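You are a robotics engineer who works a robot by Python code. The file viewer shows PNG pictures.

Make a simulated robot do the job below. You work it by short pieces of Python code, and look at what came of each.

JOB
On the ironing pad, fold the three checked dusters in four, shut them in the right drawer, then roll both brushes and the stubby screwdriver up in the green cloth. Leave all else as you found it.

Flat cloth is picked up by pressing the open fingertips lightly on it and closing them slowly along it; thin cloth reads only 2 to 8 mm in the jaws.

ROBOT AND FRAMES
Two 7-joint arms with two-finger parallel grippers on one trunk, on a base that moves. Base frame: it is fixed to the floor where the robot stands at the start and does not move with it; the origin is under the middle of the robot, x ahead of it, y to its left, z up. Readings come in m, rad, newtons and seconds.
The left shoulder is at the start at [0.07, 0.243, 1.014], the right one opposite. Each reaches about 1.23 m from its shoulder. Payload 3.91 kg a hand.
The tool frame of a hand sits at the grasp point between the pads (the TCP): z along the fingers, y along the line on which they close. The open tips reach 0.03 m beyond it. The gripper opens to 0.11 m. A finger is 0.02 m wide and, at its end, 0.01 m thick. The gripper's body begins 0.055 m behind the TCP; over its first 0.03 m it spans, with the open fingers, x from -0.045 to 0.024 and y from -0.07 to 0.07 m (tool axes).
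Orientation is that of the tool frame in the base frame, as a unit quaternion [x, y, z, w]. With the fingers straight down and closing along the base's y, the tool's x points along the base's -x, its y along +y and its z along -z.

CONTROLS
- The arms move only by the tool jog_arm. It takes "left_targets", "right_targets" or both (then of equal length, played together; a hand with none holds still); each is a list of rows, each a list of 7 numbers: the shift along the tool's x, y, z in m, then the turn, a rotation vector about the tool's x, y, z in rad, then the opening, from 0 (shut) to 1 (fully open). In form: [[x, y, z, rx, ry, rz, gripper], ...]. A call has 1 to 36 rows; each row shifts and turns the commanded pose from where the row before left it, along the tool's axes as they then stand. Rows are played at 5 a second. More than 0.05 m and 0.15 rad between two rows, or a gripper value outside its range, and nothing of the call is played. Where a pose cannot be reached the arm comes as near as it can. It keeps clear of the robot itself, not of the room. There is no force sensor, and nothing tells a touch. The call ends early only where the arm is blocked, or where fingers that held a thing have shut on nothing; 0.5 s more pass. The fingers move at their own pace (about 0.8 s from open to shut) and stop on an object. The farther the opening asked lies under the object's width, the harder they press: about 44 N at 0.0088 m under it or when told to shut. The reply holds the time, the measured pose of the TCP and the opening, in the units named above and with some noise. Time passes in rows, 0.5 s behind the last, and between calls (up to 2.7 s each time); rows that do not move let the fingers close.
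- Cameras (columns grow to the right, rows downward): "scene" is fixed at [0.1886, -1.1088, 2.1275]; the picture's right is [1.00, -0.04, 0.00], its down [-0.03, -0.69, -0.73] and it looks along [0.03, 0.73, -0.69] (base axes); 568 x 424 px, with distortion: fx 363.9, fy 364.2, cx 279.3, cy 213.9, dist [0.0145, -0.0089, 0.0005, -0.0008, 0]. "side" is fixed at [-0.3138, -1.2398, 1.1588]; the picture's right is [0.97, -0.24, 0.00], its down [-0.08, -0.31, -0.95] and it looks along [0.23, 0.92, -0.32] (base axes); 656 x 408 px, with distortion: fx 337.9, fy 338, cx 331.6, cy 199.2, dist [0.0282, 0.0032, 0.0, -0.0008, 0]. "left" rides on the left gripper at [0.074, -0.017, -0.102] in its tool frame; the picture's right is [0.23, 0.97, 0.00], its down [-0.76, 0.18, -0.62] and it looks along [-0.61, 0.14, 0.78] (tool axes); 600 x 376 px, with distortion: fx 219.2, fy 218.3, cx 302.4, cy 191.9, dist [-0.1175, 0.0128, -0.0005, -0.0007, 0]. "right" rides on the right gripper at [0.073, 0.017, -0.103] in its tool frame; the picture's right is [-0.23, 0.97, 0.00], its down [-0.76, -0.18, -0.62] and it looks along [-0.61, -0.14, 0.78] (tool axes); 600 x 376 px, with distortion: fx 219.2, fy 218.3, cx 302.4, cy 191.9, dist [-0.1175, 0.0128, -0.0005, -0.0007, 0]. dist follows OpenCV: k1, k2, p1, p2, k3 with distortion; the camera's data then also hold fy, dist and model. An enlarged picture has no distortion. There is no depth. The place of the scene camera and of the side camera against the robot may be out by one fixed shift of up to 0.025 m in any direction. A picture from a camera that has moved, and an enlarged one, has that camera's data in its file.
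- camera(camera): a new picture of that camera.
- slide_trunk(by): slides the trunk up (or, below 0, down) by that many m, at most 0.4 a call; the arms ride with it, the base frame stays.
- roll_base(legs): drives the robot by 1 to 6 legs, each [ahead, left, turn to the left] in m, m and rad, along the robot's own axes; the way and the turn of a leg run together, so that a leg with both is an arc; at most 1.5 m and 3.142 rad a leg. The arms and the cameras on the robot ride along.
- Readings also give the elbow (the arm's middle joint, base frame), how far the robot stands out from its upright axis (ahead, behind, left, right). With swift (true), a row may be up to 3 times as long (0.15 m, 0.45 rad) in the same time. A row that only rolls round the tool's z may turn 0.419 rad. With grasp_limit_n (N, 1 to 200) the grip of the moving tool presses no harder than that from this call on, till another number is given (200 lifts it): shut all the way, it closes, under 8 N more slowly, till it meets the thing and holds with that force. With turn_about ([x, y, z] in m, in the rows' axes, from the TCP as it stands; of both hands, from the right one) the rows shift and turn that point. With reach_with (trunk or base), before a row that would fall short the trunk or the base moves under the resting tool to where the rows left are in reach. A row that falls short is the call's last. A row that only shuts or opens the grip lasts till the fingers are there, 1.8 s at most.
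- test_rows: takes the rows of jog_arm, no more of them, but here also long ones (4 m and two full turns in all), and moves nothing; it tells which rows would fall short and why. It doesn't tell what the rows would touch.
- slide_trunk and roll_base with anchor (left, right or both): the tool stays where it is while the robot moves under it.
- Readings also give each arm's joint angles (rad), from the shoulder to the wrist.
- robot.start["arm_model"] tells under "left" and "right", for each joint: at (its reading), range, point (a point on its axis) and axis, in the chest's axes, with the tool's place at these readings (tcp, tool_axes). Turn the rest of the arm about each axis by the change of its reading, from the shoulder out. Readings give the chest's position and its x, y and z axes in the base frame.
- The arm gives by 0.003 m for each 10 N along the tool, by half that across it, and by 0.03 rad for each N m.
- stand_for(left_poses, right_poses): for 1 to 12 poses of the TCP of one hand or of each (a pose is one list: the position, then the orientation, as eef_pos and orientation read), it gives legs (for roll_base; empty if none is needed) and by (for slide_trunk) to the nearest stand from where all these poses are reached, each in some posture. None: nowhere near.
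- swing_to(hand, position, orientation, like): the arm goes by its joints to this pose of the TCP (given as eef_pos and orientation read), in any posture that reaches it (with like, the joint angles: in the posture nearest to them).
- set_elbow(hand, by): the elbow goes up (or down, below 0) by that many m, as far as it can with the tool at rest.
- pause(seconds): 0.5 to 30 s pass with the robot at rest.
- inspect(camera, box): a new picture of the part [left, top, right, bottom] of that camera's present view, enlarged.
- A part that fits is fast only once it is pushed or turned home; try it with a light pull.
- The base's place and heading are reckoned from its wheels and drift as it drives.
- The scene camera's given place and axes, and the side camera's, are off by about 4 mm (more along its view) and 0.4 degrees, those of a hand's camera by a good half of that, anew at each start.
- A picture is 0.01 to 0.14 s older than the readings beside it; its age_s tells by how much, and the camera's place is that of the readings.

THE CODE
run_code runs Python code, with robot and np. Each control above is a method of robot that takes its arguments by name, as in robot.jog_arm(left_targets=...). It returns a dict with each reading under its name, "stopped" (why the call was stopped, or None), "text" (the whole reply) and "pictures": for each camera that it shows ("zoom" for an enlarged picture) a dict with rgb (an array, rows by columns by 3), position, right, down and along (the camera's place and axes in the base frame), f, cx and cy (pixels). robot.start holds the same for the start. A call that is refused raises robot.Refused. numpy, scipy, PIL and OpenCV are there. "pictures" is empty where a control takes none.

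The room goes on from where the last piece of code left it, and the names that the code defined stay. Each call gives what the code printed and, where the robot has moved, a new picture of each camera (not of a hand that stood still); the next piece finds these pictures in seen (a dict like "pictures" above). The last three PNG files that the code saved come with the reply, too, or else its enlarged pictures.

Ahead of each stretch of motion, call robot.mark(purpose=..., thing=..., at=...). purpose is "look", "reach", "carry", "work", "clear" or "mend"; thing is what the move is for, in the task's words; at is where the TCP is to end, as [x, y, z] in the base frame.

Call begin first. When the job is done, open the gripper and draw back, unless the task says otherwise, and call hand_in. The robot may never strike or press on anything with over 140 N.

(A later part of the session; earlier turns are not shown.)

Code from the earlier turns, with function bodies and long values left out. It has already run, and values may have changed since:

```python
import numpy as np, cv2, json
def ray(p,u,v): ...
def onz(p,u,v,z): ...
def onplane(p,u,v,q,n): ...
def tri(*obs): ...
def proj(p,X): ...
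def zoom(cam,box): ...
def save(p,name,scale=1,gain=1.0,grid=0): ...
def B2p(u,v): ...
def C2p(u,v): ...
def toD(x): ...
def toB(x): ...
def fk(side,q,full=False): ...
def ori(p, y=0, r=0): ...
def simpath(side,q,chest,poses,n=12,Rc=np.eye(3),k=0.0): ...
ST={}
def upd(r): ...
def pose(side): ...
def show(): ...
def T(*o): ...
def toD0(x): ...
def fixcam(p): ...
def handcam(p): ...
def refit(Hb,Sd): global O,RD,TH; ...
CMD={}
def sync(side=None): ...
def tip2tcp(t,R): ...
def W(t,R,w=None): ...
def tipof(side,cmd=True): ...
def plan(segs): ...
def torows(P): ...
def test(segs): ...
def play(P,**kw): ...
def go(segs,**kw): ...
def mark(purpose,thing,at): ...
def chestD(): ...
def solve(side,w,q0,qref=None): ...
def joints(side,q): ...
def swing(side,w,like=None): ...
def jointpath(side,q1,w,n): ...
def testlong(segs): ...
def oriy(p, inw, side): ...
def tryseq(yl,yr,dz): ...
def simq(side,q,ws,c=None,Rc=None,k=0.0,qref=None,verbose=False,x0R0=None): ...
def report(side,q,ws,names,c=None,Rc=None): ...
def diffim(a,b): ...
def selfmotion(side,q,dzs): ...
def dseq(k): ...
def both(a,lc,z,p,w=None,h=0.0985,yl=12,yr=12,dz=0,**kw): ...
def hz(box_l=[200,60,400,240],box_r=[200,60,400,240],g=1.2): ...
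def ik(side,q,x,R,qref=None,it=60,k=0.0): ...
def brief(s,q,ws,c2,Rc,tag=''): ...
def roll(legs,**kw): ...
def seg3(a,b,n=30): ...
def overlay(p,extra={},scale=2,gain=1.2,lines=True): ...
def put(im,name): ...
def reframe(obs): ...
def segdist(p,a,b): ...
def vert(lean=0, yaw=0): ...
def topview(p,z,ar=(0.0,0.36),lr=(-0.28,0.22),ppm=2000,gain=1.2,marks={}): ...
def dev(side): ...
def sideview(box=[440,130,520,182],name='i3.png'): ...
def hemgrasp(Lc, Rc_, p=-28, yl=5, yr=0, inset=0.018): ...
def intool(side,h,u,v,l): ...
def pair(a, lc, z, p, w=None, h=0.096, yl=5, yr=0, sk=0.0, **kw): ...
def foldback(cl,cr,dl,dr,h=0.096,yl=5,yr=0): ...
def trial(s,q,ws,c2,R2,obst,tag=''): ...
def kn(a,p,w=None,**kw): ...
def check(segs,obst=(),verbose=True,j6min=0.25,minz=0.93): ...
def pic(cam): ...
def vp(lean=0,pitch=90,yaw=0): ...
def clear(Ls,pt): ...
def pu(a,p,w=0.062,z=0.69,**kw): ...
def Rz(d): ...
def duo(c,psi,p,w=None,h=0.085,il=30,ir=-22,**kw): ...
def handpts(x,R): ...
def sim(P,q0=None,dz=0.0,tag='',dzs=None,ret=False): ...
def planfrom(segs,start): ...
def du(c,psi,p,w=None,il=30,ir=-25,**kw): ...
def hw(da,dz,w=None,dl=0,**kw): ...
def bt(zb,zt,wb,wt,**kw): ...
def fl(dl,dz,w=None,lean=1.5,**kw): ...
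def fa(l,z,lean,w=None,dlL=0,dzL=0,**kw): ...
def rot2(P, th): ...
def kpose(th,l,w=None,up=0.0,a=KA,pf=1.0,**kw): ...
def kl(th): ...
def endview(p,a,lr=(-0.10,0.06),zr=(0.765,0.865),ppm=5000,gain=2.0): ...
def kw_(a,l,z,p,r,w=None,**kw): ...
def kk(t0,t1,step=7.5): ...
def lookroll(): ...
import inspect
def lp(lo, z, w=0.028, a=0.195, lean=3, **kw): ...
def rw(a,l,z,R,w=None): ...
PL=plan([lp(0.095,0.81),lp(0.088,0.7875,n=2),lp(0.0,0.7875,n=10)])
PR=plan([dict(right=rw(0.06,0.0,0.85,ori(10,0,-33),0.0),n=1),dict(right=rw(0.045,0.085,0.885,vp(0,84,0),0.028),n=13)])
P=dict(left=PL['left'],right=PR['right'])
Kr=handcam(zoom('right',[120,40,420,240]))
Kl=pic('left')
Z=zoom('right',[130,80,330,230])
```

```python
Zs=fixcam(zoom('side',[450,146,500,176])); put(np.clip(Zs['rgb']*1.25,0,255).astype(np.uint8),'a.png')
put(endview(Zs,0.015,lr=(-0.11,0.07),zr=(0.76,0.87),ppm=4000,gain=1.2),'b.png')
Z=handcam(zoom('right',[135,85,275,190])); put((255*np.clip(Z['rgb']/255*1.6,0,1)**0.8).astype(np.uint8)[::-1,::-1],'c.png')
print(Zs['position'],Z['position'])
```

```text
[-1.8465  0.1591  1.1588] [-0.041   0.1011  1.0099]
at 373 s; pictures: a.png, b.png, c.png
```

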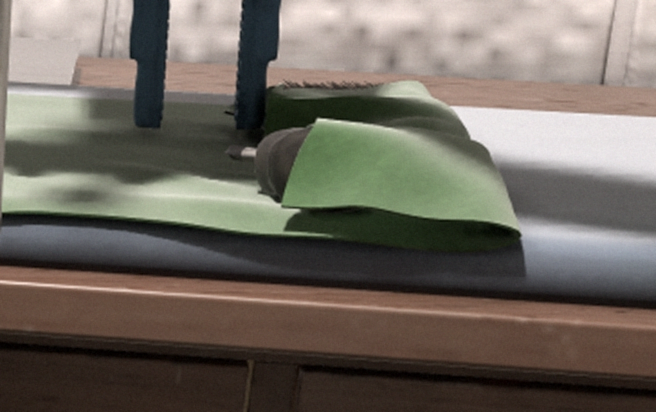

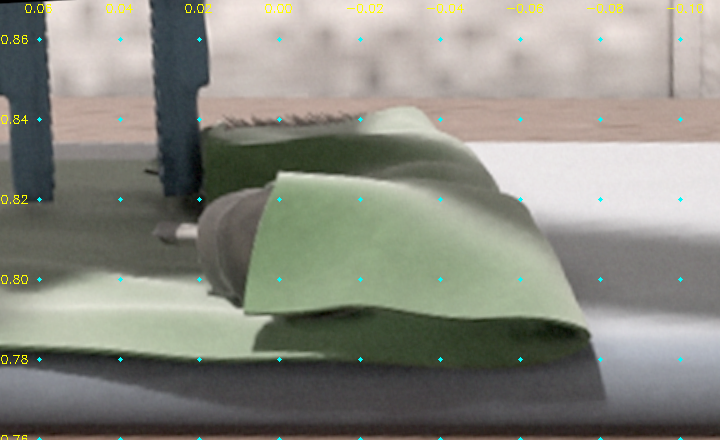

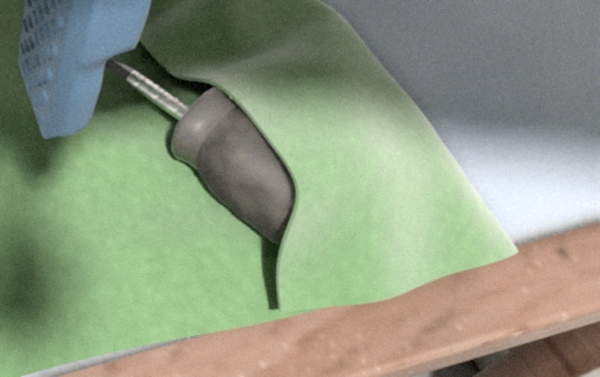

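```python
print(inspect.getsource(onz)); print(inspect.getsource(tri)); print(Z['rgb'].shape, Zs['rgb'].shape)
H_,W_=Z['rgb'].shape[:2]
fx=lambda u,v:(W_-1-u,H_-1-v)
for nm,uv,z in (('corner',(278,308),0.793),('hem1',(280,250),0.806),('hemtop',(296,195),0.82),('hem3',(235,100),0.819),('hem4',(180,78),0.80),('hem5',(145,45),0.80),('fold',(517,253),0.786),('sd end',(272,242),0.80),('sd left',(200,178),0.803),('shaft0',(185,115),0.802),('tip',(110,63),0.80),('base edge',(200,327),0.783)):
    print(nm,np.round(onz(Z,fx(*uv),z),4))
for nm,a_,b_ in (('corner',(278,308),(281,207)),('fold',(517,253),(521,236)),('tip',(110,63),(226,152)),('top',(296,195),(315,119))):
    print(nm,tri([Z,Zs],[fx(*a_),b_]) if False else '', )
```

```text
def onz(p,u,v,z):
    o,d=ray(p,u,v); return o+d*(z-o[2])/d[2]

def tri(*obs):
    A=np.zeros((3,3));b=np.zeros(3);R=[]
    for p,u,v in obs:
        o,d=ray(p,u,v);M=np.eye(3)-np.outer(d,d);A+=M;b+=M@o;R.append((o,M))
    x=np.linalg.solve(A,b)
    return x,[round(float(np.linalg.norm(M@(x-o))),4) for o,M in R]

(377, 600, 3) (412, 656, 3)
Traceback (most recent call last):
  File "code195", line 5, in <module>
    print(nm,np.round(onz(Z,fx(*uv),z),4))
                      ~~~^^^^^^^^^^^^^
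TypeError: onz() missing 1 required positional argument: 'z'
at 373 s; pictures: none, as the robot has not moved
```

```python
for nm,uv,z in (('corner',(278,308),0.793),('hem1',(280,250),0.806),('hemtop',(296,195),0.82),('hem3',(235,100),0.819),('hem4',(180,78),0.80),('hem5',(145,45),0.80),('fold',(517,253),0.786),('sd end',(272,242),0.80),('sd left',(200,178),0.803),('shaft0',(185,115),0.802),('tip',(110,63),0.80),('base edge',(200,327),0.783)):
    print(nm,np.round(onz(Z,*fx(*uv),z),4))
Zs2=dict(Zs); Zs2['position']=Zs['position']+[0,-0.008,0]
for nm,a_,b_ in (('corner',(278,308),(281,207)),('fold',(517,253),(521,236)),('tip',(110,63),(226,152)),('top',(296,195),(315,119))):
    print(nm,tri((Z,*fx(*a_)),(Zs2,*b_)))
# left finger tips in the side view, for its bias
x,R=pose('left'); t=x+0.03*R[:,2]; print(t, proj(Zs,np.array([t+R[:,1]*0.019-[0.01,0,0],t-R[:,1]*0.019-[0.01,0,0]])))
```

```text
corner [ 0.0147 -0.0043  0.793 ]
hem1 [ 0.0262 -0.0075  0.806 ]
hemtop [ 0.0353 -0.0134  0.82  ]
hem3 [ 0.0708 -0.0136  0.819 ]
hem4 [ 0.0959 -0.0103  0.8   ]
hem5 [ 0.1138 -0.0043  0.8   ]
fold [ 0.0139 -0.0908  0.786 ]
sd end [ 0.031  -0.0097  0.8   ]
sd left [0.0549 0.0029 0.803 ]
shaft0 [ 0.0792 -0.0038  0.802 ]
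tip [0.1089 0.012  0.8   ]
base edge [0.0178 0.0168 0.783 ]
corner (array([ 0.0144, -0.0014,  0.7927]), [0.0028, 0.0028])
fold (array([ 0.0132, -0.087 ,  0.7874]), [0.002, 0.002])
tip (array([0.1114, 0.0137, 0.795 ]), [0.0035, 0.0035])
top (array([ 0.0335, -0.0096,  0.8238]), [0.0013, 0.0013])
[0.1952 0.0243 0.7893] [[265.5693 130.0757]
 [169.6863 129.1964]]
at 373 s; pictures: none, as the robot has not moved
```

```python
def cp(a,l,z,w,lean=-40,pitch=76,g=None,**kw):
    R=vp(lean,pitch,0); return dict(right=W(np.array([a,l,z])-w/2*R[:,1],R,w if g is None else g),**kw)
segs=[cp(0.016,0.022,0.815,0.04,lean=-36),cp(0.016,0.008,0.7925,0.04,n=3)]
P=plan(segs); P['left']=[list(CMD['left'])]*len(P['right']); o=sim(P)
mark('mend','green cloth',P['right'][-1][0])
go(segs,grasp_limit_n=40); show(); print(dev('right'))
Z=handcam(zoom('right',[200,90,380,220])); put((255*np.clip(Z['rgb']/255*1.5,0,1)**0.8).astype(np.uint8)[::-1,::-1],'a.png')
Zs=fixcam(zoom('side',[445,143,495,174])); put(np.clip(Zs['rgb']*1.25,0,255).astype(np.uint8),'b.png')
```

```text
r n 8 lim j6 0.03 |j6| 1.64 err 0.000 elb z>1.09 l>-0.358 lamp arm 0.245 hand 0.401 bott 0.350 [ 1.11  0.57 -1.8   2.07  0.57 -1.97  1.21] [-0.18 -0.34  1.09]
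 l n 8 lim j2 0.74 |j6| 1.23 err 0.000 elb z>1.16 l>0.506 lamp arm 0.349 hand 0.349 bott 0.156 [ 1.3   0.34 -1.76  1.51  1.37 -1.23 -1.67] [0.13 0.51 1.16]
   hand-hand 0.040 arm-arm 0.090
l tcp [0.1966 0.0262 0.8196] z [-0.03 -0.05 -1.  ] x [ 1.   -0.   -0.03] w 0.0283 elb [0.13 0.51 1.17] q [ 1.31  0.35 -1.76  1.53  1.36 -1.23 -1.65]
r tcp [0.0095 0.0114 0.828 ] z [ 0.24 -0.62 -0.75] x [-0.97 -0.16 -0.18] w 0.041 elb [-0.15 -0.33  1.14] q [ 1.25  0.54 -1.94  2.08  0.68 -1.91  1.32]
t 374.6 chest [-0.5144  0.2747  1.308 ] head -14.948805169784052
[0.0008 0.     0.0003]
at 375 s; pictures: scene, right, side, a.png, b.png
```

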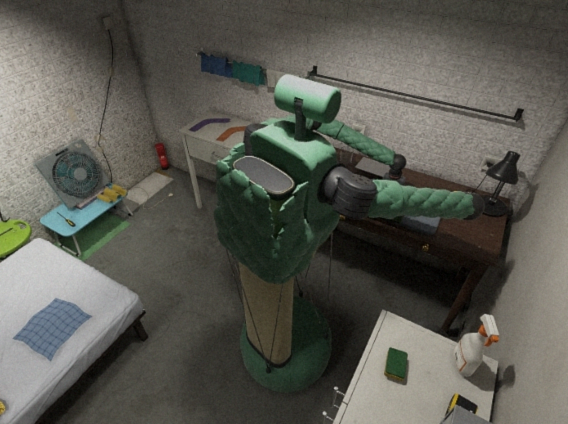

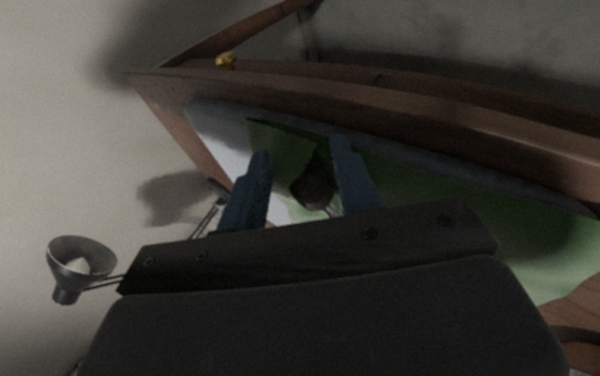

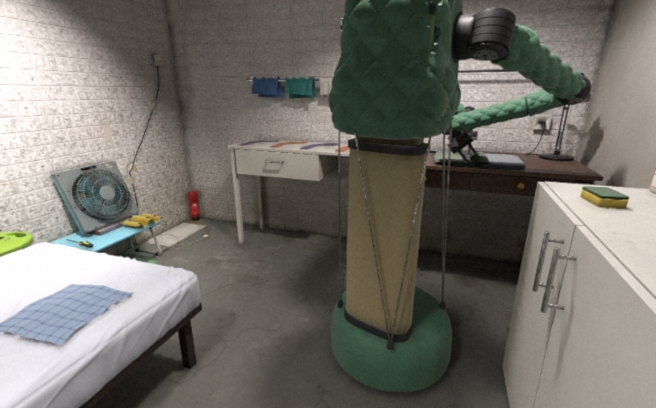

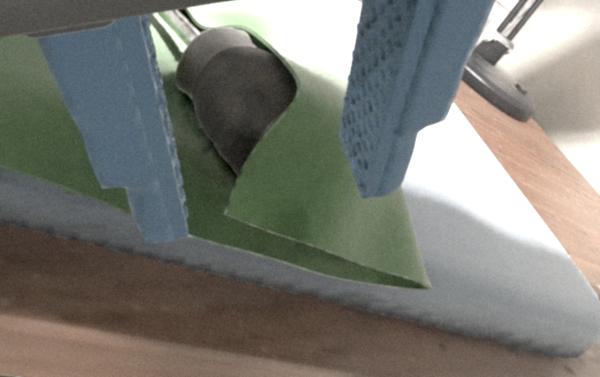

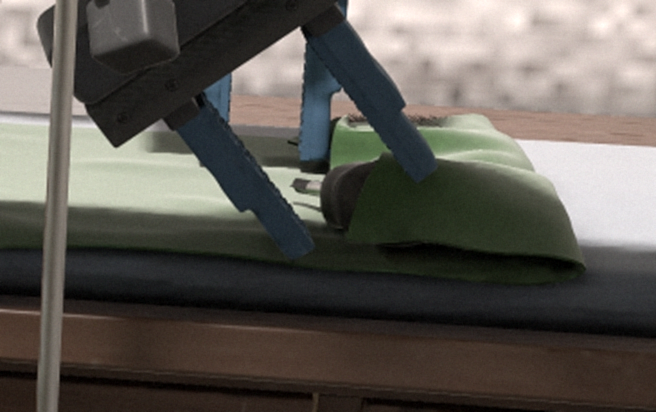

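```python
segs=[cp(0.0155,0.003,0.7888,0.04,n=1),cp(0.0155,-0.016,0.7888,0.032,n=3),cp(0.0155,-0.018,0.7895,0.0,n=6),cp(0.0155,-0.018,0.7895,0.0,n=1)]
mark('mend','green cloth',plan(segs)['right'][-1][0])
go(segs); show(); print(dev('right'))
Z=handcam(zoom('right',[200,90,380,220])); put((255*np.clip(Z['rgb']/255*1.5,0,1)**0.8).astype(np.uint8)[::-1,::-1],'a.png')
Zs=fixcam(zoom('side',[445,143,495,174])); put(np.clip(Zs['rgb']*1.25,0,255).astype(np.uint8),'b.png')
```

```text
l tcp [0.1963 0.026  0.8195] z [-0.03 -0.05 -1.  ] x [ 1.   -0.   -0.03] w 0.0283 elb [0.13 0.51 1.17] q [ 1.31  0.35 -1.76  1.53  1.36 -1.23 -1.65]
r tcp [0.0091 0.001  0.8129] z [ 0.24 -0.62 -0.74] x [-0.97 -0.16 -0.18] w 0.0015 elb [-0.16 -0.33  1.14] q [ 1.23  0.55 -1.95  2.06  0.65 -1.89  1.32]
t 376.8 chest [-0.5149  0.2745  1.308 ] head -14.948805169784052
[0.0008 0.0003 0.0011]
at 377 s; pictures: scene, right, side, a.png, b.png
```

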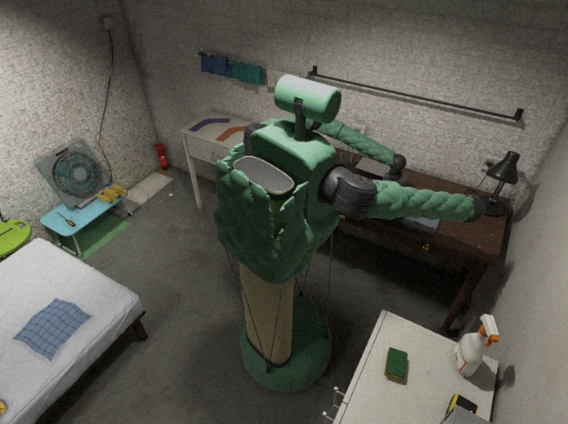

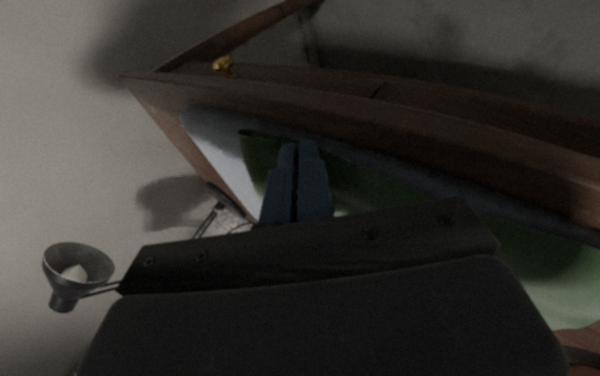

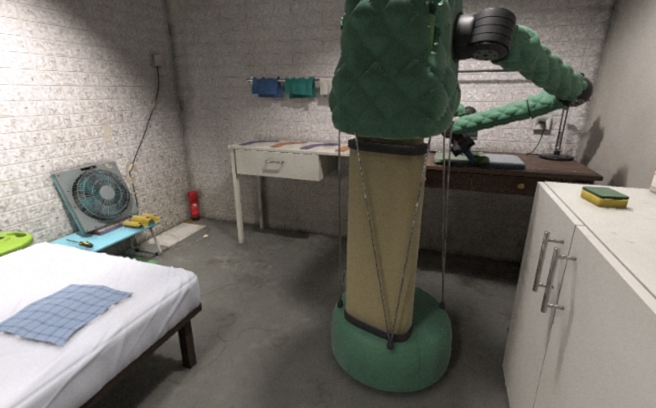

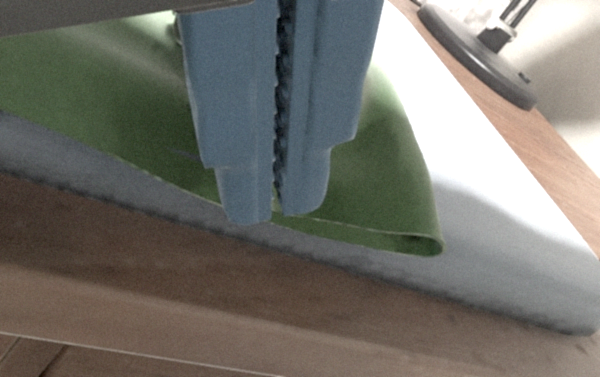

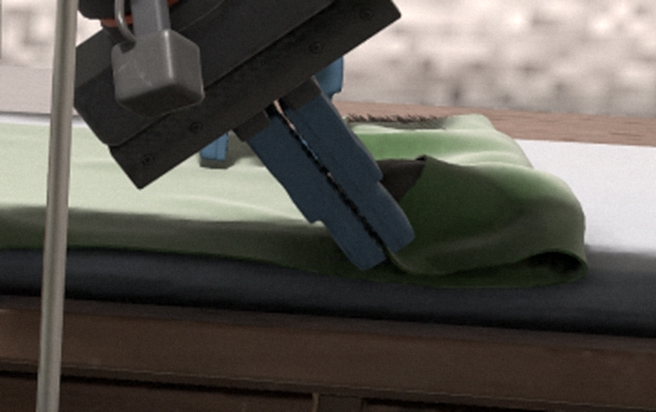

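```python
segs=[cp(0.016,-0.010,0.812,0.0,n=2),cp(0.019,0.008,0.822,0.0,n=2,lean=-36),cp(0.022,0.026,0.815,0.0,n=2,lean=-32),cp(0.022,0.028,0.797,0.0,n=2,lean=-30)]
mark('work','green cloth',plan(segs)['right'][-1][0])
go(segs); show(); print(dev('right'))
Z=handcam(zoom('right',[160,80,380,230])); put((255*np.clip(Z['rgb']/255*1.5,0,1)**0.8).astype(np.uint8)[::-1,::-1],'a.png')
Zs=fixcam(zoom('side',[445,143,495,174])); put(np.clip(Zs['rgb']*1.25,0,255).astype(np.uint8),'b.png')
Kl=pic('left'); put(topview(Kl,0.79,ar=(0.10,0.32),lr=(-0.16,0.24),ppm=2200,gain=1.4),'c.png')
```

```text
l tcp [0.1963 0.0262 0.8195] z [-0.03 -0.05 -1.  ] x [ 1.   -0.   -0.03] w 0.0283 elb [0.13 0.51 1.17] q [ 1.31  0.35 -1.76  1.53  1.36 -1.23 -1.65]
r tcp [0.0149 0.0421 0.8226] z [ 0.24 -0.49 -0.84] x [-0.97 -0.12 -0.21] w 0.0014 elb [-0.14 -0.33  1.15] q [ 1.25  0.53 -1.92  2.09  0.73 -1.77  1.37]
t 378.8 chest [-0.5148  0.2745  1.3076] head -14.948805169784052
[ 0.0002 -0.0004  0.0004]
at 379 s; pictures: scene, right, side, a.png, b.png, c.png
```

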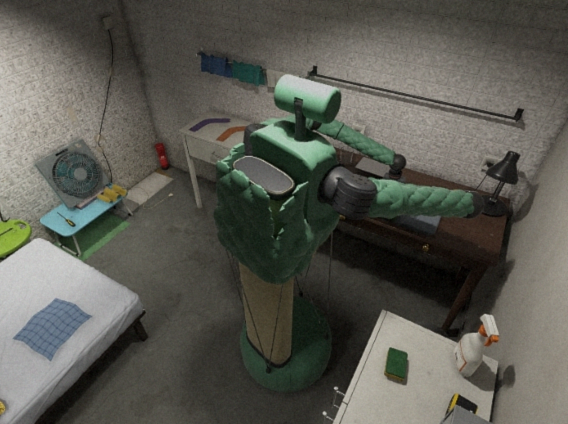

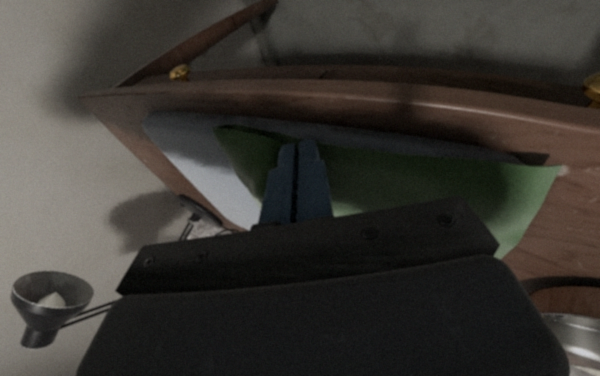

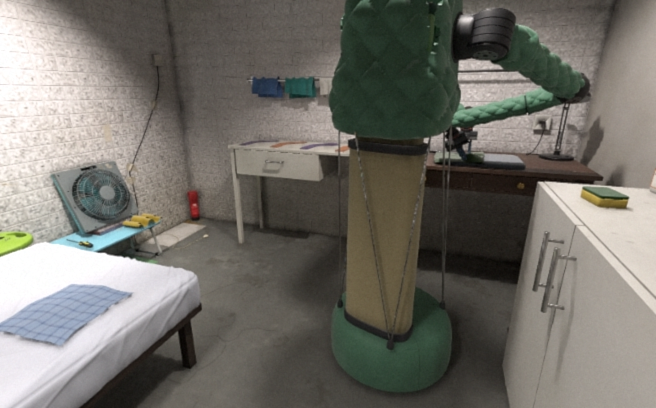

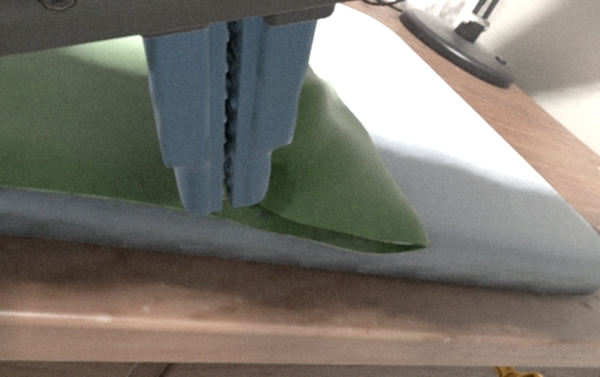

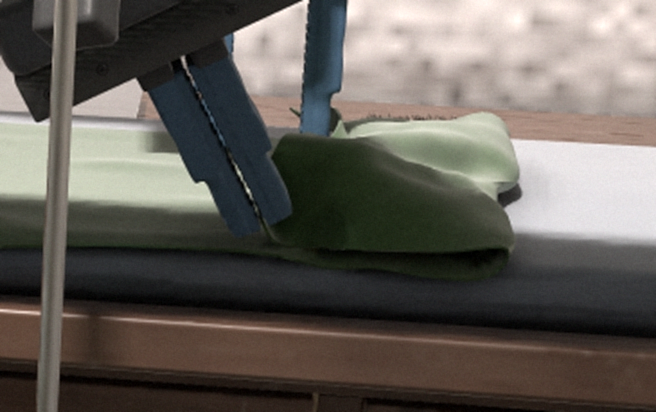

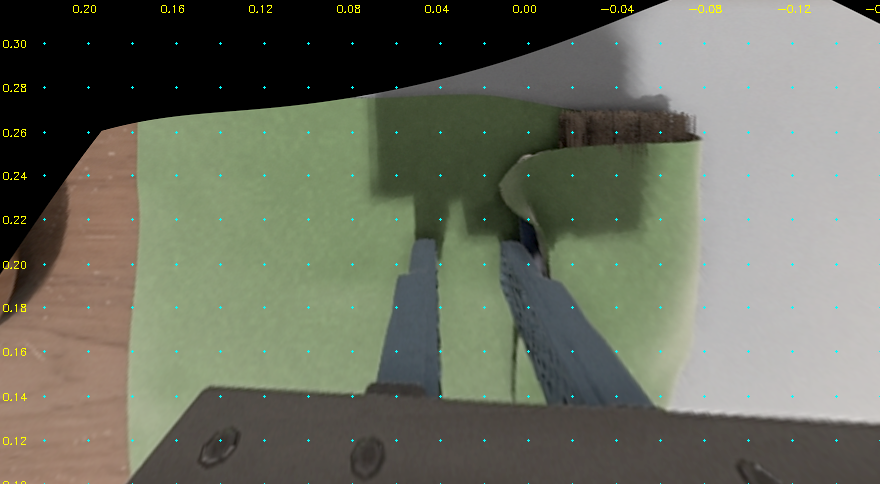

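```python
DZL,DZR=0.0013,-0.0003
def h2(lL,lR,zL,zR,lean=0,w=None,aL=0.218,aR=0.064,p=85,**kw):
    return dict(left=W([aL,lL,zL+DZL],vp(-lean,p,180),w),right=W([aR,lR,zR+DZR],vp(lean,p,0),w),**kw)
s1=[dict(cp(0.022,0.029,0.794,0.016,lean=-30),n=2),
    dict(left=lp(0.02,0.795)['left'],right=cp(0.02,0.048,0.812,0.022,lean=-27)['right'],n=2),
    h2(0.150,0.146,0.812,0.812,0,0.030)]
P=plan(s1); o=sim(P)
wrap=[h2(0.156,0.152,0.783,0.783,0,0.03),h2(0.14,0.136,0.81,0.81,5,0),h2(0.09,0.086,0.86,0.86,10,0),h2(0.0,0.0,0.88,0.88,20,0),h2(-0.07,-0.06,0.86,0.86,30,0),h2(-0.115,-0.095,0.815,0.815,35,0)]
o=sim(plan(s1+wrap))
```

```text
l n 8 lim j6 0.73 |j6| 1.23 err 0.000 elb z>1.16 l>0.506 lamp arm 0.349 hand 0.349 bott 0.133 [ 1.34  0.54 -1.77  1.63  1.43 -1.28 -1.77] [0.12 0.61 1.19]
 r n 8 lim j6 0.26 |j6| 1.41 err 0.000 elb z>1.11 l>-0.332 lamp arm 0.214 hand 0.431 bott 0.356 [ 1.17  0.5  -1.68  1.97  1.04 -1.41  1.26] [-0.14 -0.31  1.11]
   hand-hand 0.034 arm-arm 0.091
 l n 19 lim j2 0.09 |j6| 1.23 err 0.000 elb z>1.16 l>0.179 lamp arm 0.098 hand 0.102 bott 0.118 [ 1.32 -0.31 -1.93  0.59  1.53 -1.81 -1.92] [0.02 0.18 1.17]
 r n 19 lim j6 0.26 |j6| 0.93 err 0.000 elb z>1.10 l>-0.467 lamp arm 0.165 hand 0.169 bott 0.186 [ 1.    1.   -1.45  1.84  1.72 -0.93  0.39] [-0.37 -0.47  1.14]
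   hand-hand 0.034 arm-arm 0.069
at 379 s; pictures: none, as the robot has not moved
```

```python
mark('reach','green cloth',P['right'][-1][0])
go(s1); show(); print(dev('left'),dev('right'))
Kr=pic('right'); Kl=pic('left')
A=topview(Kr,0.785,ar=(-0.02,0.16),lr=(-0.10,0.24),ppm=2600,gain=1.6); B=topview(Kl,0.785,ar=(0.13,0.31),lr=(-0.10,0.24),ppm=2600,gain=1.3)
put(np.vstack([B,A]),'a.png')
Zs=fixcam(zoom('side',[425,138,495,182])); put(np.clip(Zs['rgb']*1.25,0,255).astype(np.uint8),'b.png')
```

```text
l tcp [0.221  0.1502 0.8418] z [-0.09  0.   -1.  ] x [ 1.    0.   -0.09] w 0.0283 elb [0.12 0.62 1.19] q [ 1.34  0.55 -1.77  1.65  1.42 -1.29 -1.75]
r tcp [0.0614 0.146  0.8417] z [ 0.08 -0.   -1.  ] x [-1.    0.   -0.08] w 0.0304 elb [-0.14 -0.31  1.12] q [ 1.18  0.51 -1.68  1.99  1.04 -1.42  1.28]
t 381.9 chest [-0.5143  0.2761  1.3072] head -14.948805169784052
[ 0.0004  0.0002 -0.0014] [0.     0.     0.0001]
at 382 s; pictures: scene, right, left, side, a.png, b.png
```

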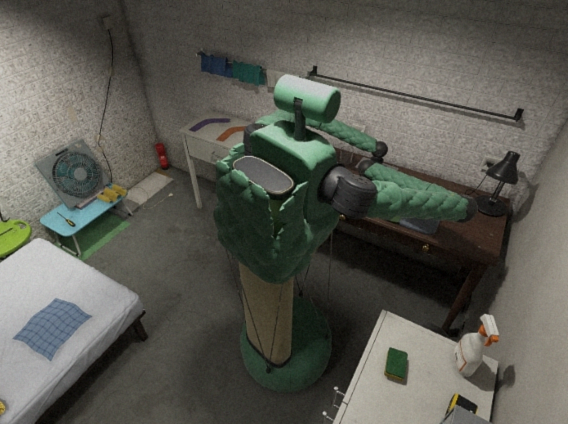

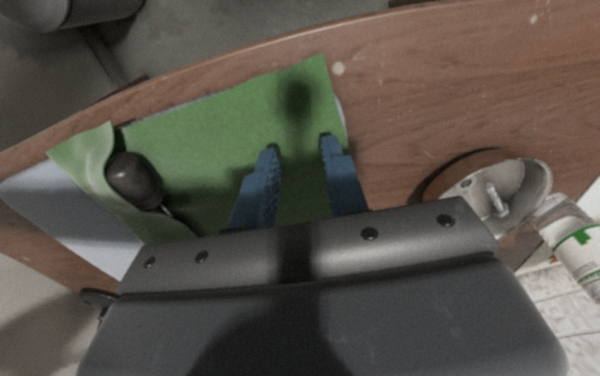

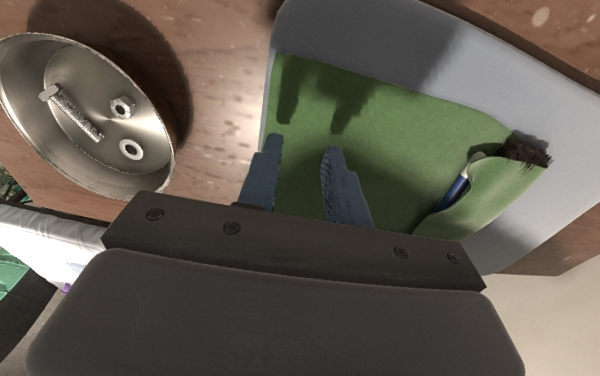

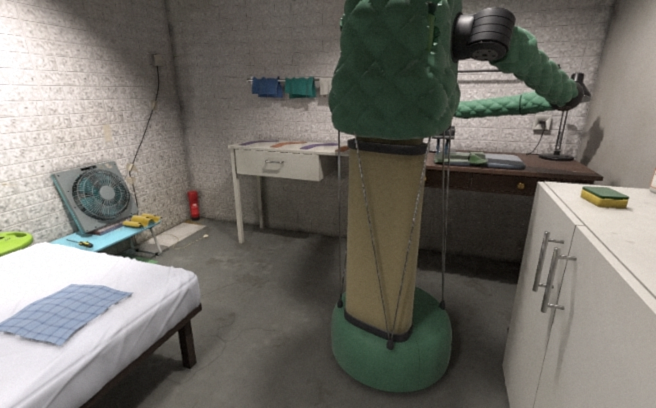

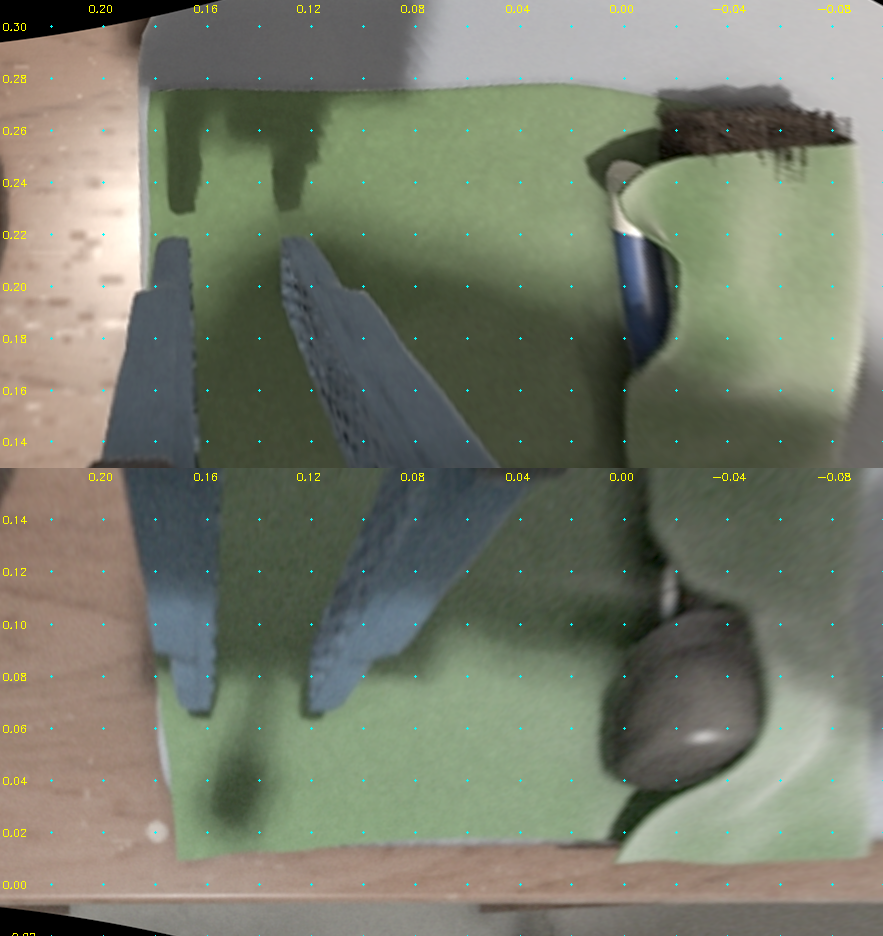

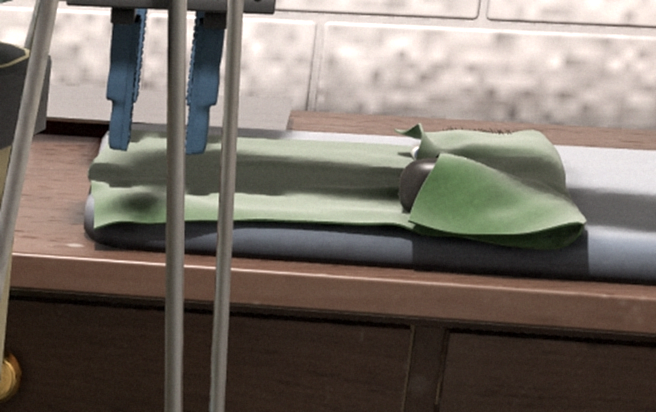

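```python
def pu(lr,z,lean=-20,a=0.060,w=0.0,**kw):
    # lr: l of the closed fingertips' right corner, z: height of their lowest corner
    R=vp(lean,85,0); return dict(right=W(np.array([a,lr+0.01*R[1,1],z-0.01*R[2,1]+0.001]),R,w),**kw)
segs=[pu(0.045,0.795,lean=-15,v=0.03),pu(0.022,0.7875,n=2),pu(-0.006,0.7875,n=5)]
P=plan(segs); P['left']=[list(CMD['left'])]*len(P['right']); o=sim(P)
mark('work','stubby screwdriver',P['right'][-1][0])
go(segs); show(); print(dev('right'))
Z=handcam(zoom('right',[160,80,380,230])); put((255*np.clip(Z['rgb']/255*1.5,0,1)**0.8).astype(np.uint8)[::-1,::-1],'a.png')
Zs=fixcam(zoom('side',[445,143,495,174])); put(np.clip(Zs['rgb']*1.25,0,255).astype(np.uint8),'b.png')
put(zoom('left',[380,100,580,240])['rgb'],'c.png')
```

```text
r n 10 lim j6 0.40 |j6| 1.44 err 0.000 elb z>1.12 l>-0.353 lamp arm 0.217 hand 0.385 bott 0.365 [ 1.25  0.6  -1.82  1.96  0.94 -1.58  1.21] [-0.16 -0.35  1.15]
 l n 10 lim j6 0.72 |j6| 1.29 err 0.000 elb z>1.19 l>0.612 lamp arm 0.460 hand 0.453 bott 0.132 [ 1.34  0.54 -1.77  1.63  1.43 -1.29 -1.76] [0.12 0.61 1.19]
   hand-hand 0.035 arm-arm 0.094
l tcp [0.221  0.1494 0.8423] z [-0.09  0.   -1.  ] x [ 1.    0.   -0.09] w 0.0283 elb [0.12 0.62 1.19] q [ 1.34  0.55 -1.76  1.65  1.42 -1.29 -1.75]
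r tcp [0.0573 0.014  0.8208] z [ 0.09 -0.34 -0.94] x [-1.   -0.03 -0.08] w 0.0 elb [-0.17 -0.35  1.16] q [ 1.26  0.6  -1.83  1.98  0.94 -1.59  1.23]
t 384.4 chest [-0.5147  0.2754  1.3067] head -14.948805169784052
[-0.0001  0.0004  0.0008]
at 385 s; pictures: scene, right, side, a.png, b.png, c.png
```

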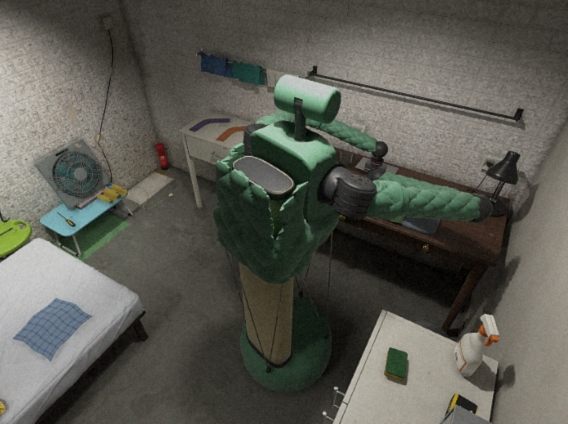

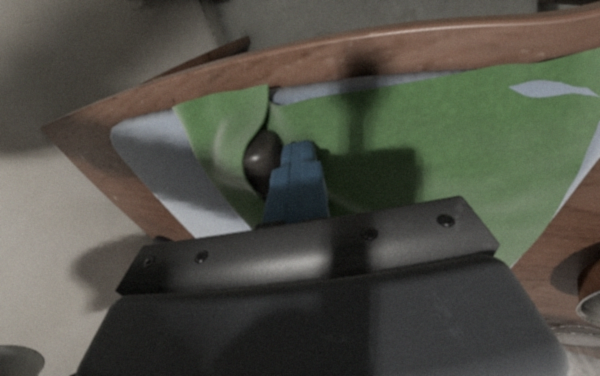

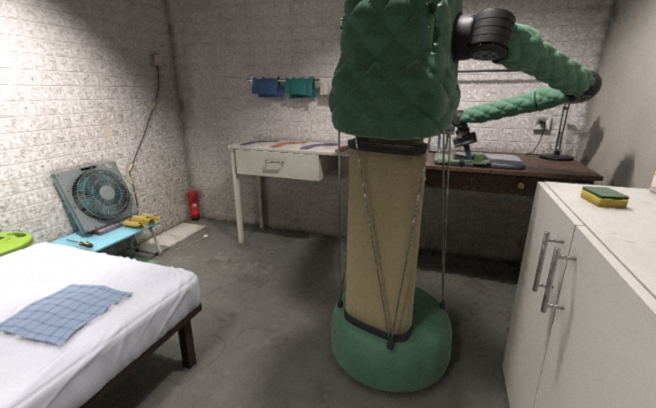

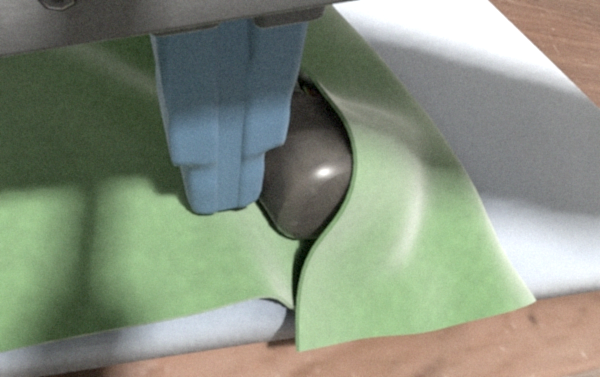

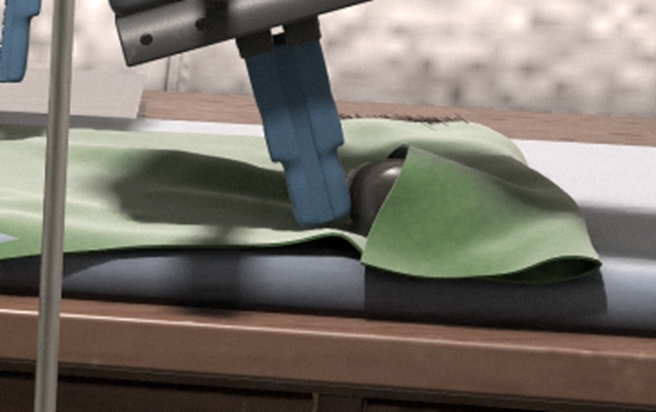

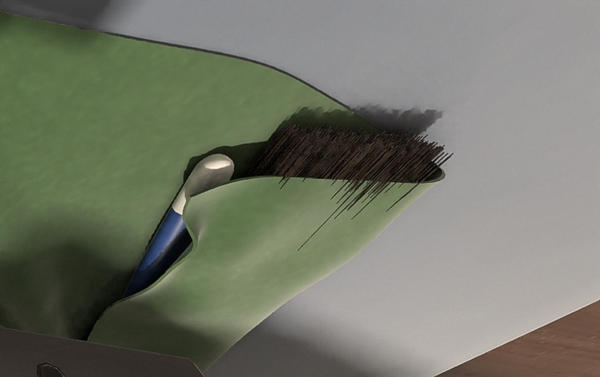

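```python
H_,W_=Z['rgb'].shape[:2]
Zs2=dict(Zs); Zs2['position']=Zs['position']+[0,-0.0075,0]
for nm,a_,b_ in (('corner',(298,350),(362,264)),('fold',(535,300),(601,264)),('top',(352,170),(408,146)),('wrinkle',(272,299),(340,233))):
    print(nm,tri((Z,*fx(*a_)),(Zs2,*b_)))
Zl=handcam(zoom('left',[420,115,560,215])); put(Zl['rgb'],'a.png')
Sc=fixcam(zoom('scene',[375,185,425,222])); put((255*np.clip(Sc['rgb']/255*1.5,0,1)**0.8).astype(np.uint8),'b.png')
Kr=pic('right'); put(topview(Kr,0.785,ar=(-0.03,0.16),lr=(-0.14,0.22),ppm=2400,gain=1.6),'c.png')
```

```text
corner (array([ 0.0109, -0.0075,  0.7846]), [0.0031, 0.0031])
fold (array([ 0.013 , -0.0913,  0.7904]), [0.0025, 0.0025])
top (array([ 0.0377, -0.0178,  0.825 ]), [0.0005, 0.0005])
wrinkle (array([0.0202, 0.001 , 0.7945]), [0.0032, 0.0032])
at 385 s; pictures: a.png, b.png, c.png
```

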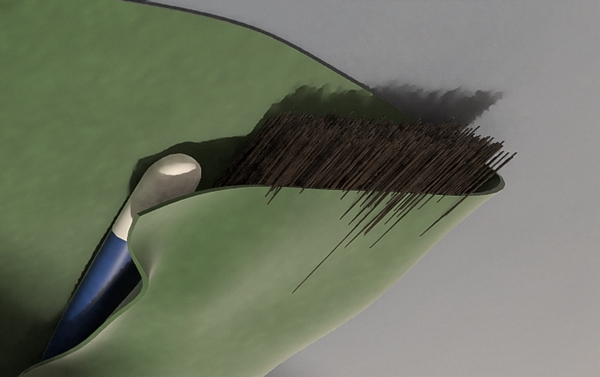

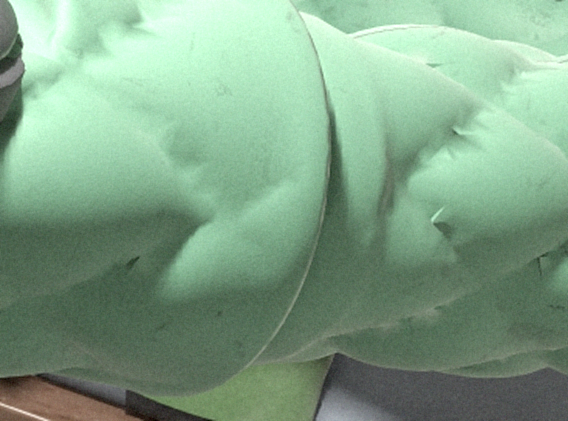

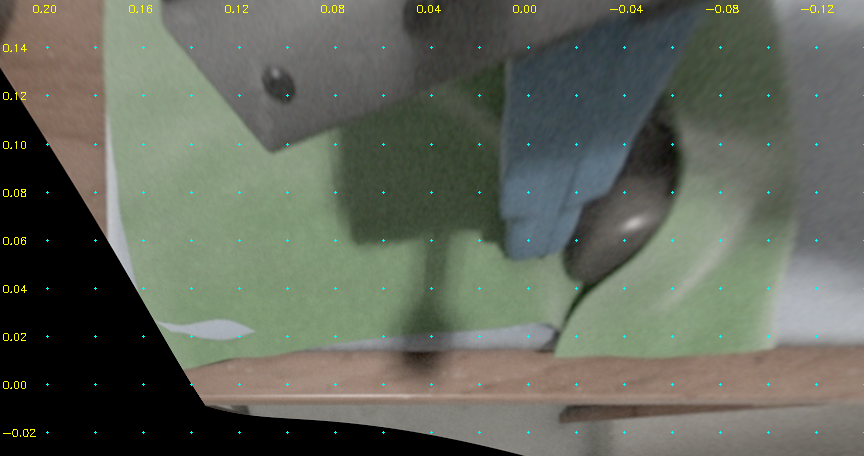

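```python
def cl(a,l,z,w,lean=40,pitch=85,g=None,**kw):
    # left hand, wrist to the left by lean; (a,l,z): inner tip edge of its lower (left) finger
    R=vp(lean,pitch,180); return dict(left=W(np.array([a,l,z+DZL])+w/2*R[:,1],R,w if g is None else g),**kw)
Zl0=Zl
segs=[dict(left=cl(0.225,0.11,0.815,0.032,lean=15)['left'],right=pu(0.02,0.80)['right'],n=2),
      dict(left=cl(0.228,0.045,0.80,0.036,lean=38)['left'],right=W([0.075,0.07,0.835],vp(-10,85,0),0.0))]
P=plan(segs); o=sim(P)
mark('mend','green cloth',P['left'][-1][0])
go(segs); show(); print(dev('left'))
Zl=handcam(zoom('left',[230,70,430,220])); put(Zl['rgb'],'a.png')
Zs=fixcam(zoom('side',[445,138,495,172])); put(np.clip(Zs['rgb']*1.25,0,255).astype(np.uint8),'b.png')
```

```text
l n 5 lim j6 0.77 |j6| 0.77 err 0.000 elb z>1.10 l>0.615 lamp arm 0.462 hand 0.419 bott 0.087 [ 1.12  0.55 -1.54  1.57  1.54 -0.77 -2.04] [0.09 0.63 1.1 ]
 r n 5 lim j6 0.39 |j6| 1.52 err 0.000 elb z>1.15 l>-0.345 lamp arm 0.218 hand 0.394 bott 0.385 [ 1.26  0.56 -1.73  1.98  1.05 -1.52  1.22] [-0.15 -0.34  1.15]
   hand-hand 0.036 arm-arm 0.106
l tcp [0.2313 0.0486 0.8352] z [-0.09 -0.61 -0.78] x [ 1.   -0.05 -0.07] w 0.0366 elb [0.08 0.63 1.1 ] q [ 1.13  0.56 -1.54  1.59  1.52 -0.77 -2.03]
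r tcp [0.0715 0.0753 0.8649] z [ 0.08 -0.17 -0.98] x [-1.   -0.02 -0.08] w 0.0 elb [-0.15 -0.34  1.16] q [ 1.26  0.56 -1.72  2.    1.04 -1.53  1.24]
t 386.1 chest [-0.5146  0.2758  1.3077] head -14.948805169784052
[ 0.0007 -0.0007 -0.0007]
at 386 s; pictures: scene, right, left, side, a.png, b.png
```

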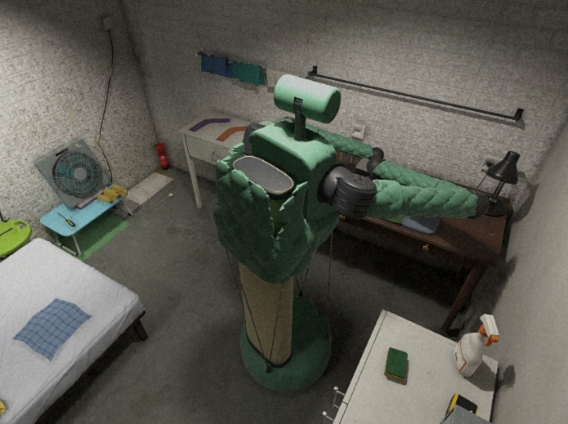

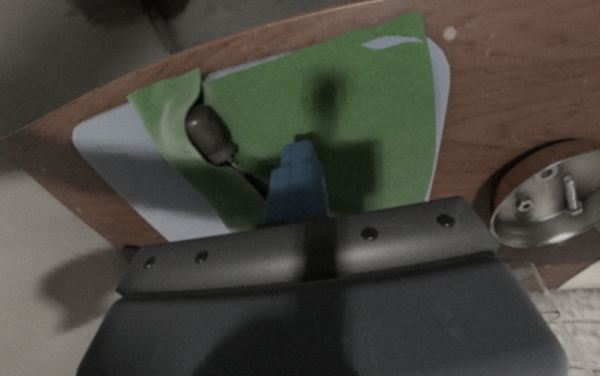

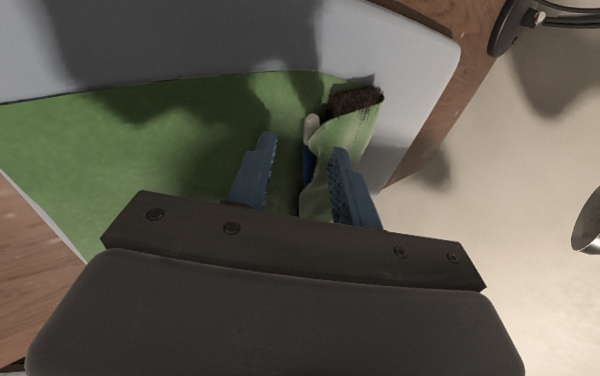

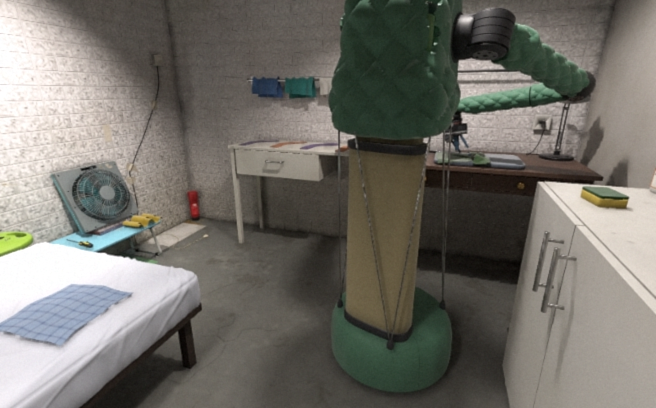

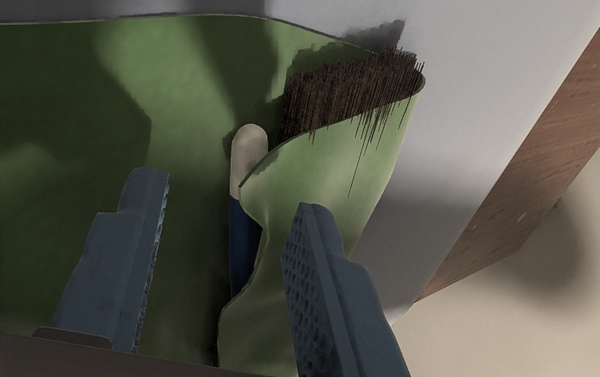

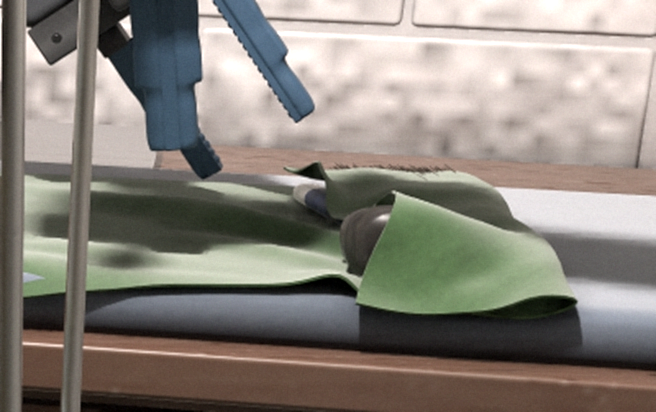

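```python
x,R=pose('left'); t=x+0.03*R[:,2]; w=ST['left_grip_width']
Pl=t-R[:,1]*w/2; Pr=t+R[:,1]*w/2
print(Pl,Pr); print(proj(Zs,np.array([Pl-0.01*R[:,0],Pr-0.01*R[:,0]])), proj(Zl,np.array([Pl+0.01*R[:,0],Pr+0.01*R[:,0]])))
Zs2=dict(Zs); Zs2['position']=Zs['position']+[0,-0.0075,0]
print('corner',tri((Zl,240,187),(Zs2,286,168)), tri((Zl,240,187),(Zl0,133,218)))
print('tb end',tri((Zl,250,127),(Zl0,180,156)), tri((Zl,248,140),(Zs2,303,190)))
print('dent',tri((Zl,262,228),(Zl0,145,285)))
print('fold far',tri((Zl,424,82),(Zl0,504,186)))
print('Lfinger',tri((Zl,168,172),(Zs2,220,167)))
Kr=pic('right'); put(topview(Kr,0.785,ar=(-0.03,0.20),lr=(-0.14,0.22),ppm=2400,gain=1.6),'c.png')
```

```text
[0.2286 0.0445 0.8004] [0.2286 0.0157 0.823 ]
[[239.8312 168.507 ]
 [310.8173 124.3846]] [[175.6182 187.336 ]
 [299.1842 213.6032]]
corner (array([0.2334, 0.017 , 0.7992]), [0.0009, 0.0009]) (array([0.228 , 0.0116, 0.7911]), [0.0011, 0.0011])
tb end (array([0.2443, 0.005 , 0.7818]), [0.001, 0.001]) (array([0.2424, 0.0075, 0.7876]), [0.0008, 0.0008])
dent (array([0.2125, 0.0001, 0.7983]), [0.0002, 0.0002])
fold far (array([ 0.2618, -0.0671,  0.7944]), [0.0003, 0.0003])
Lfinger (array([0.2421, 0.0454, 0.7971]), [0.0001, 0.0001])
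at 386 s; pictures: c.png
```

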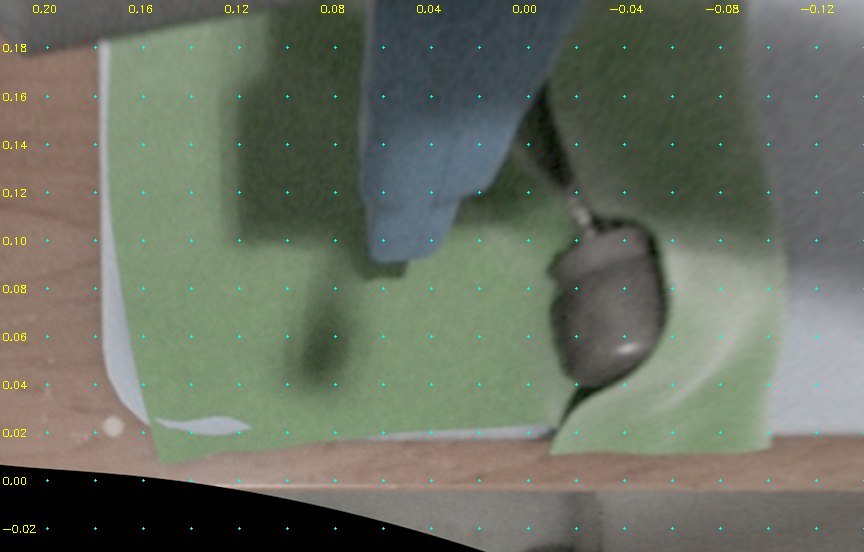

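```python
segs=[cl(0.227,0.022,0.7955,0.034,lean=38,n=2),cl(0.227,0.005,0.7962,0.028,lean=38,n=2),cl(0.227,0.004,0.7975,0.0,lean=38,n=6),cl(0.227,0.004,0.7975,0.0,lean=38,n=1)]
mark('mend','green cloth',plan(segs)['left'][-1][0])
go(segs); show(); print(dev('left'))
Zl=handcam(zoom('left',[230,70,430,220])); put(Zl['rgb'],'a.png')
Zs=fixcam(zoom('side',[445,138,495,172])); put(np.clip(Zs['rgb']*1.25,0,255).astype(np.uint8),'b.png')
```

```text
l tcp [0.23   0.0222 0.8215] z [-0.09 -0.62 -0.78] x [ 1.   -0.06 -0.07] w 0.0016 elb [0.09 0.61 1.1 ] q [ 1.12  0.51 -1.55  1.54  1.52 -0.76 -2.02]
r tcp [0.0722 0.0751 0.8652] z [ 0.08 -0.17 -0.98] x [-1.   -0.02 -0.08] w 0.0 elb [-0.15 -0.34  1.16] q [ 1.26  0.56 -1.72  2.    1.04 -1.53  1.24]
t 388.4 chest [-0.5145  0.2756  1.3074] head -14.948805169784052
[ 0.0004 -0.0002 -0.0009]
at 389 s; pictures: scene, left, side, a.png, b.png
```

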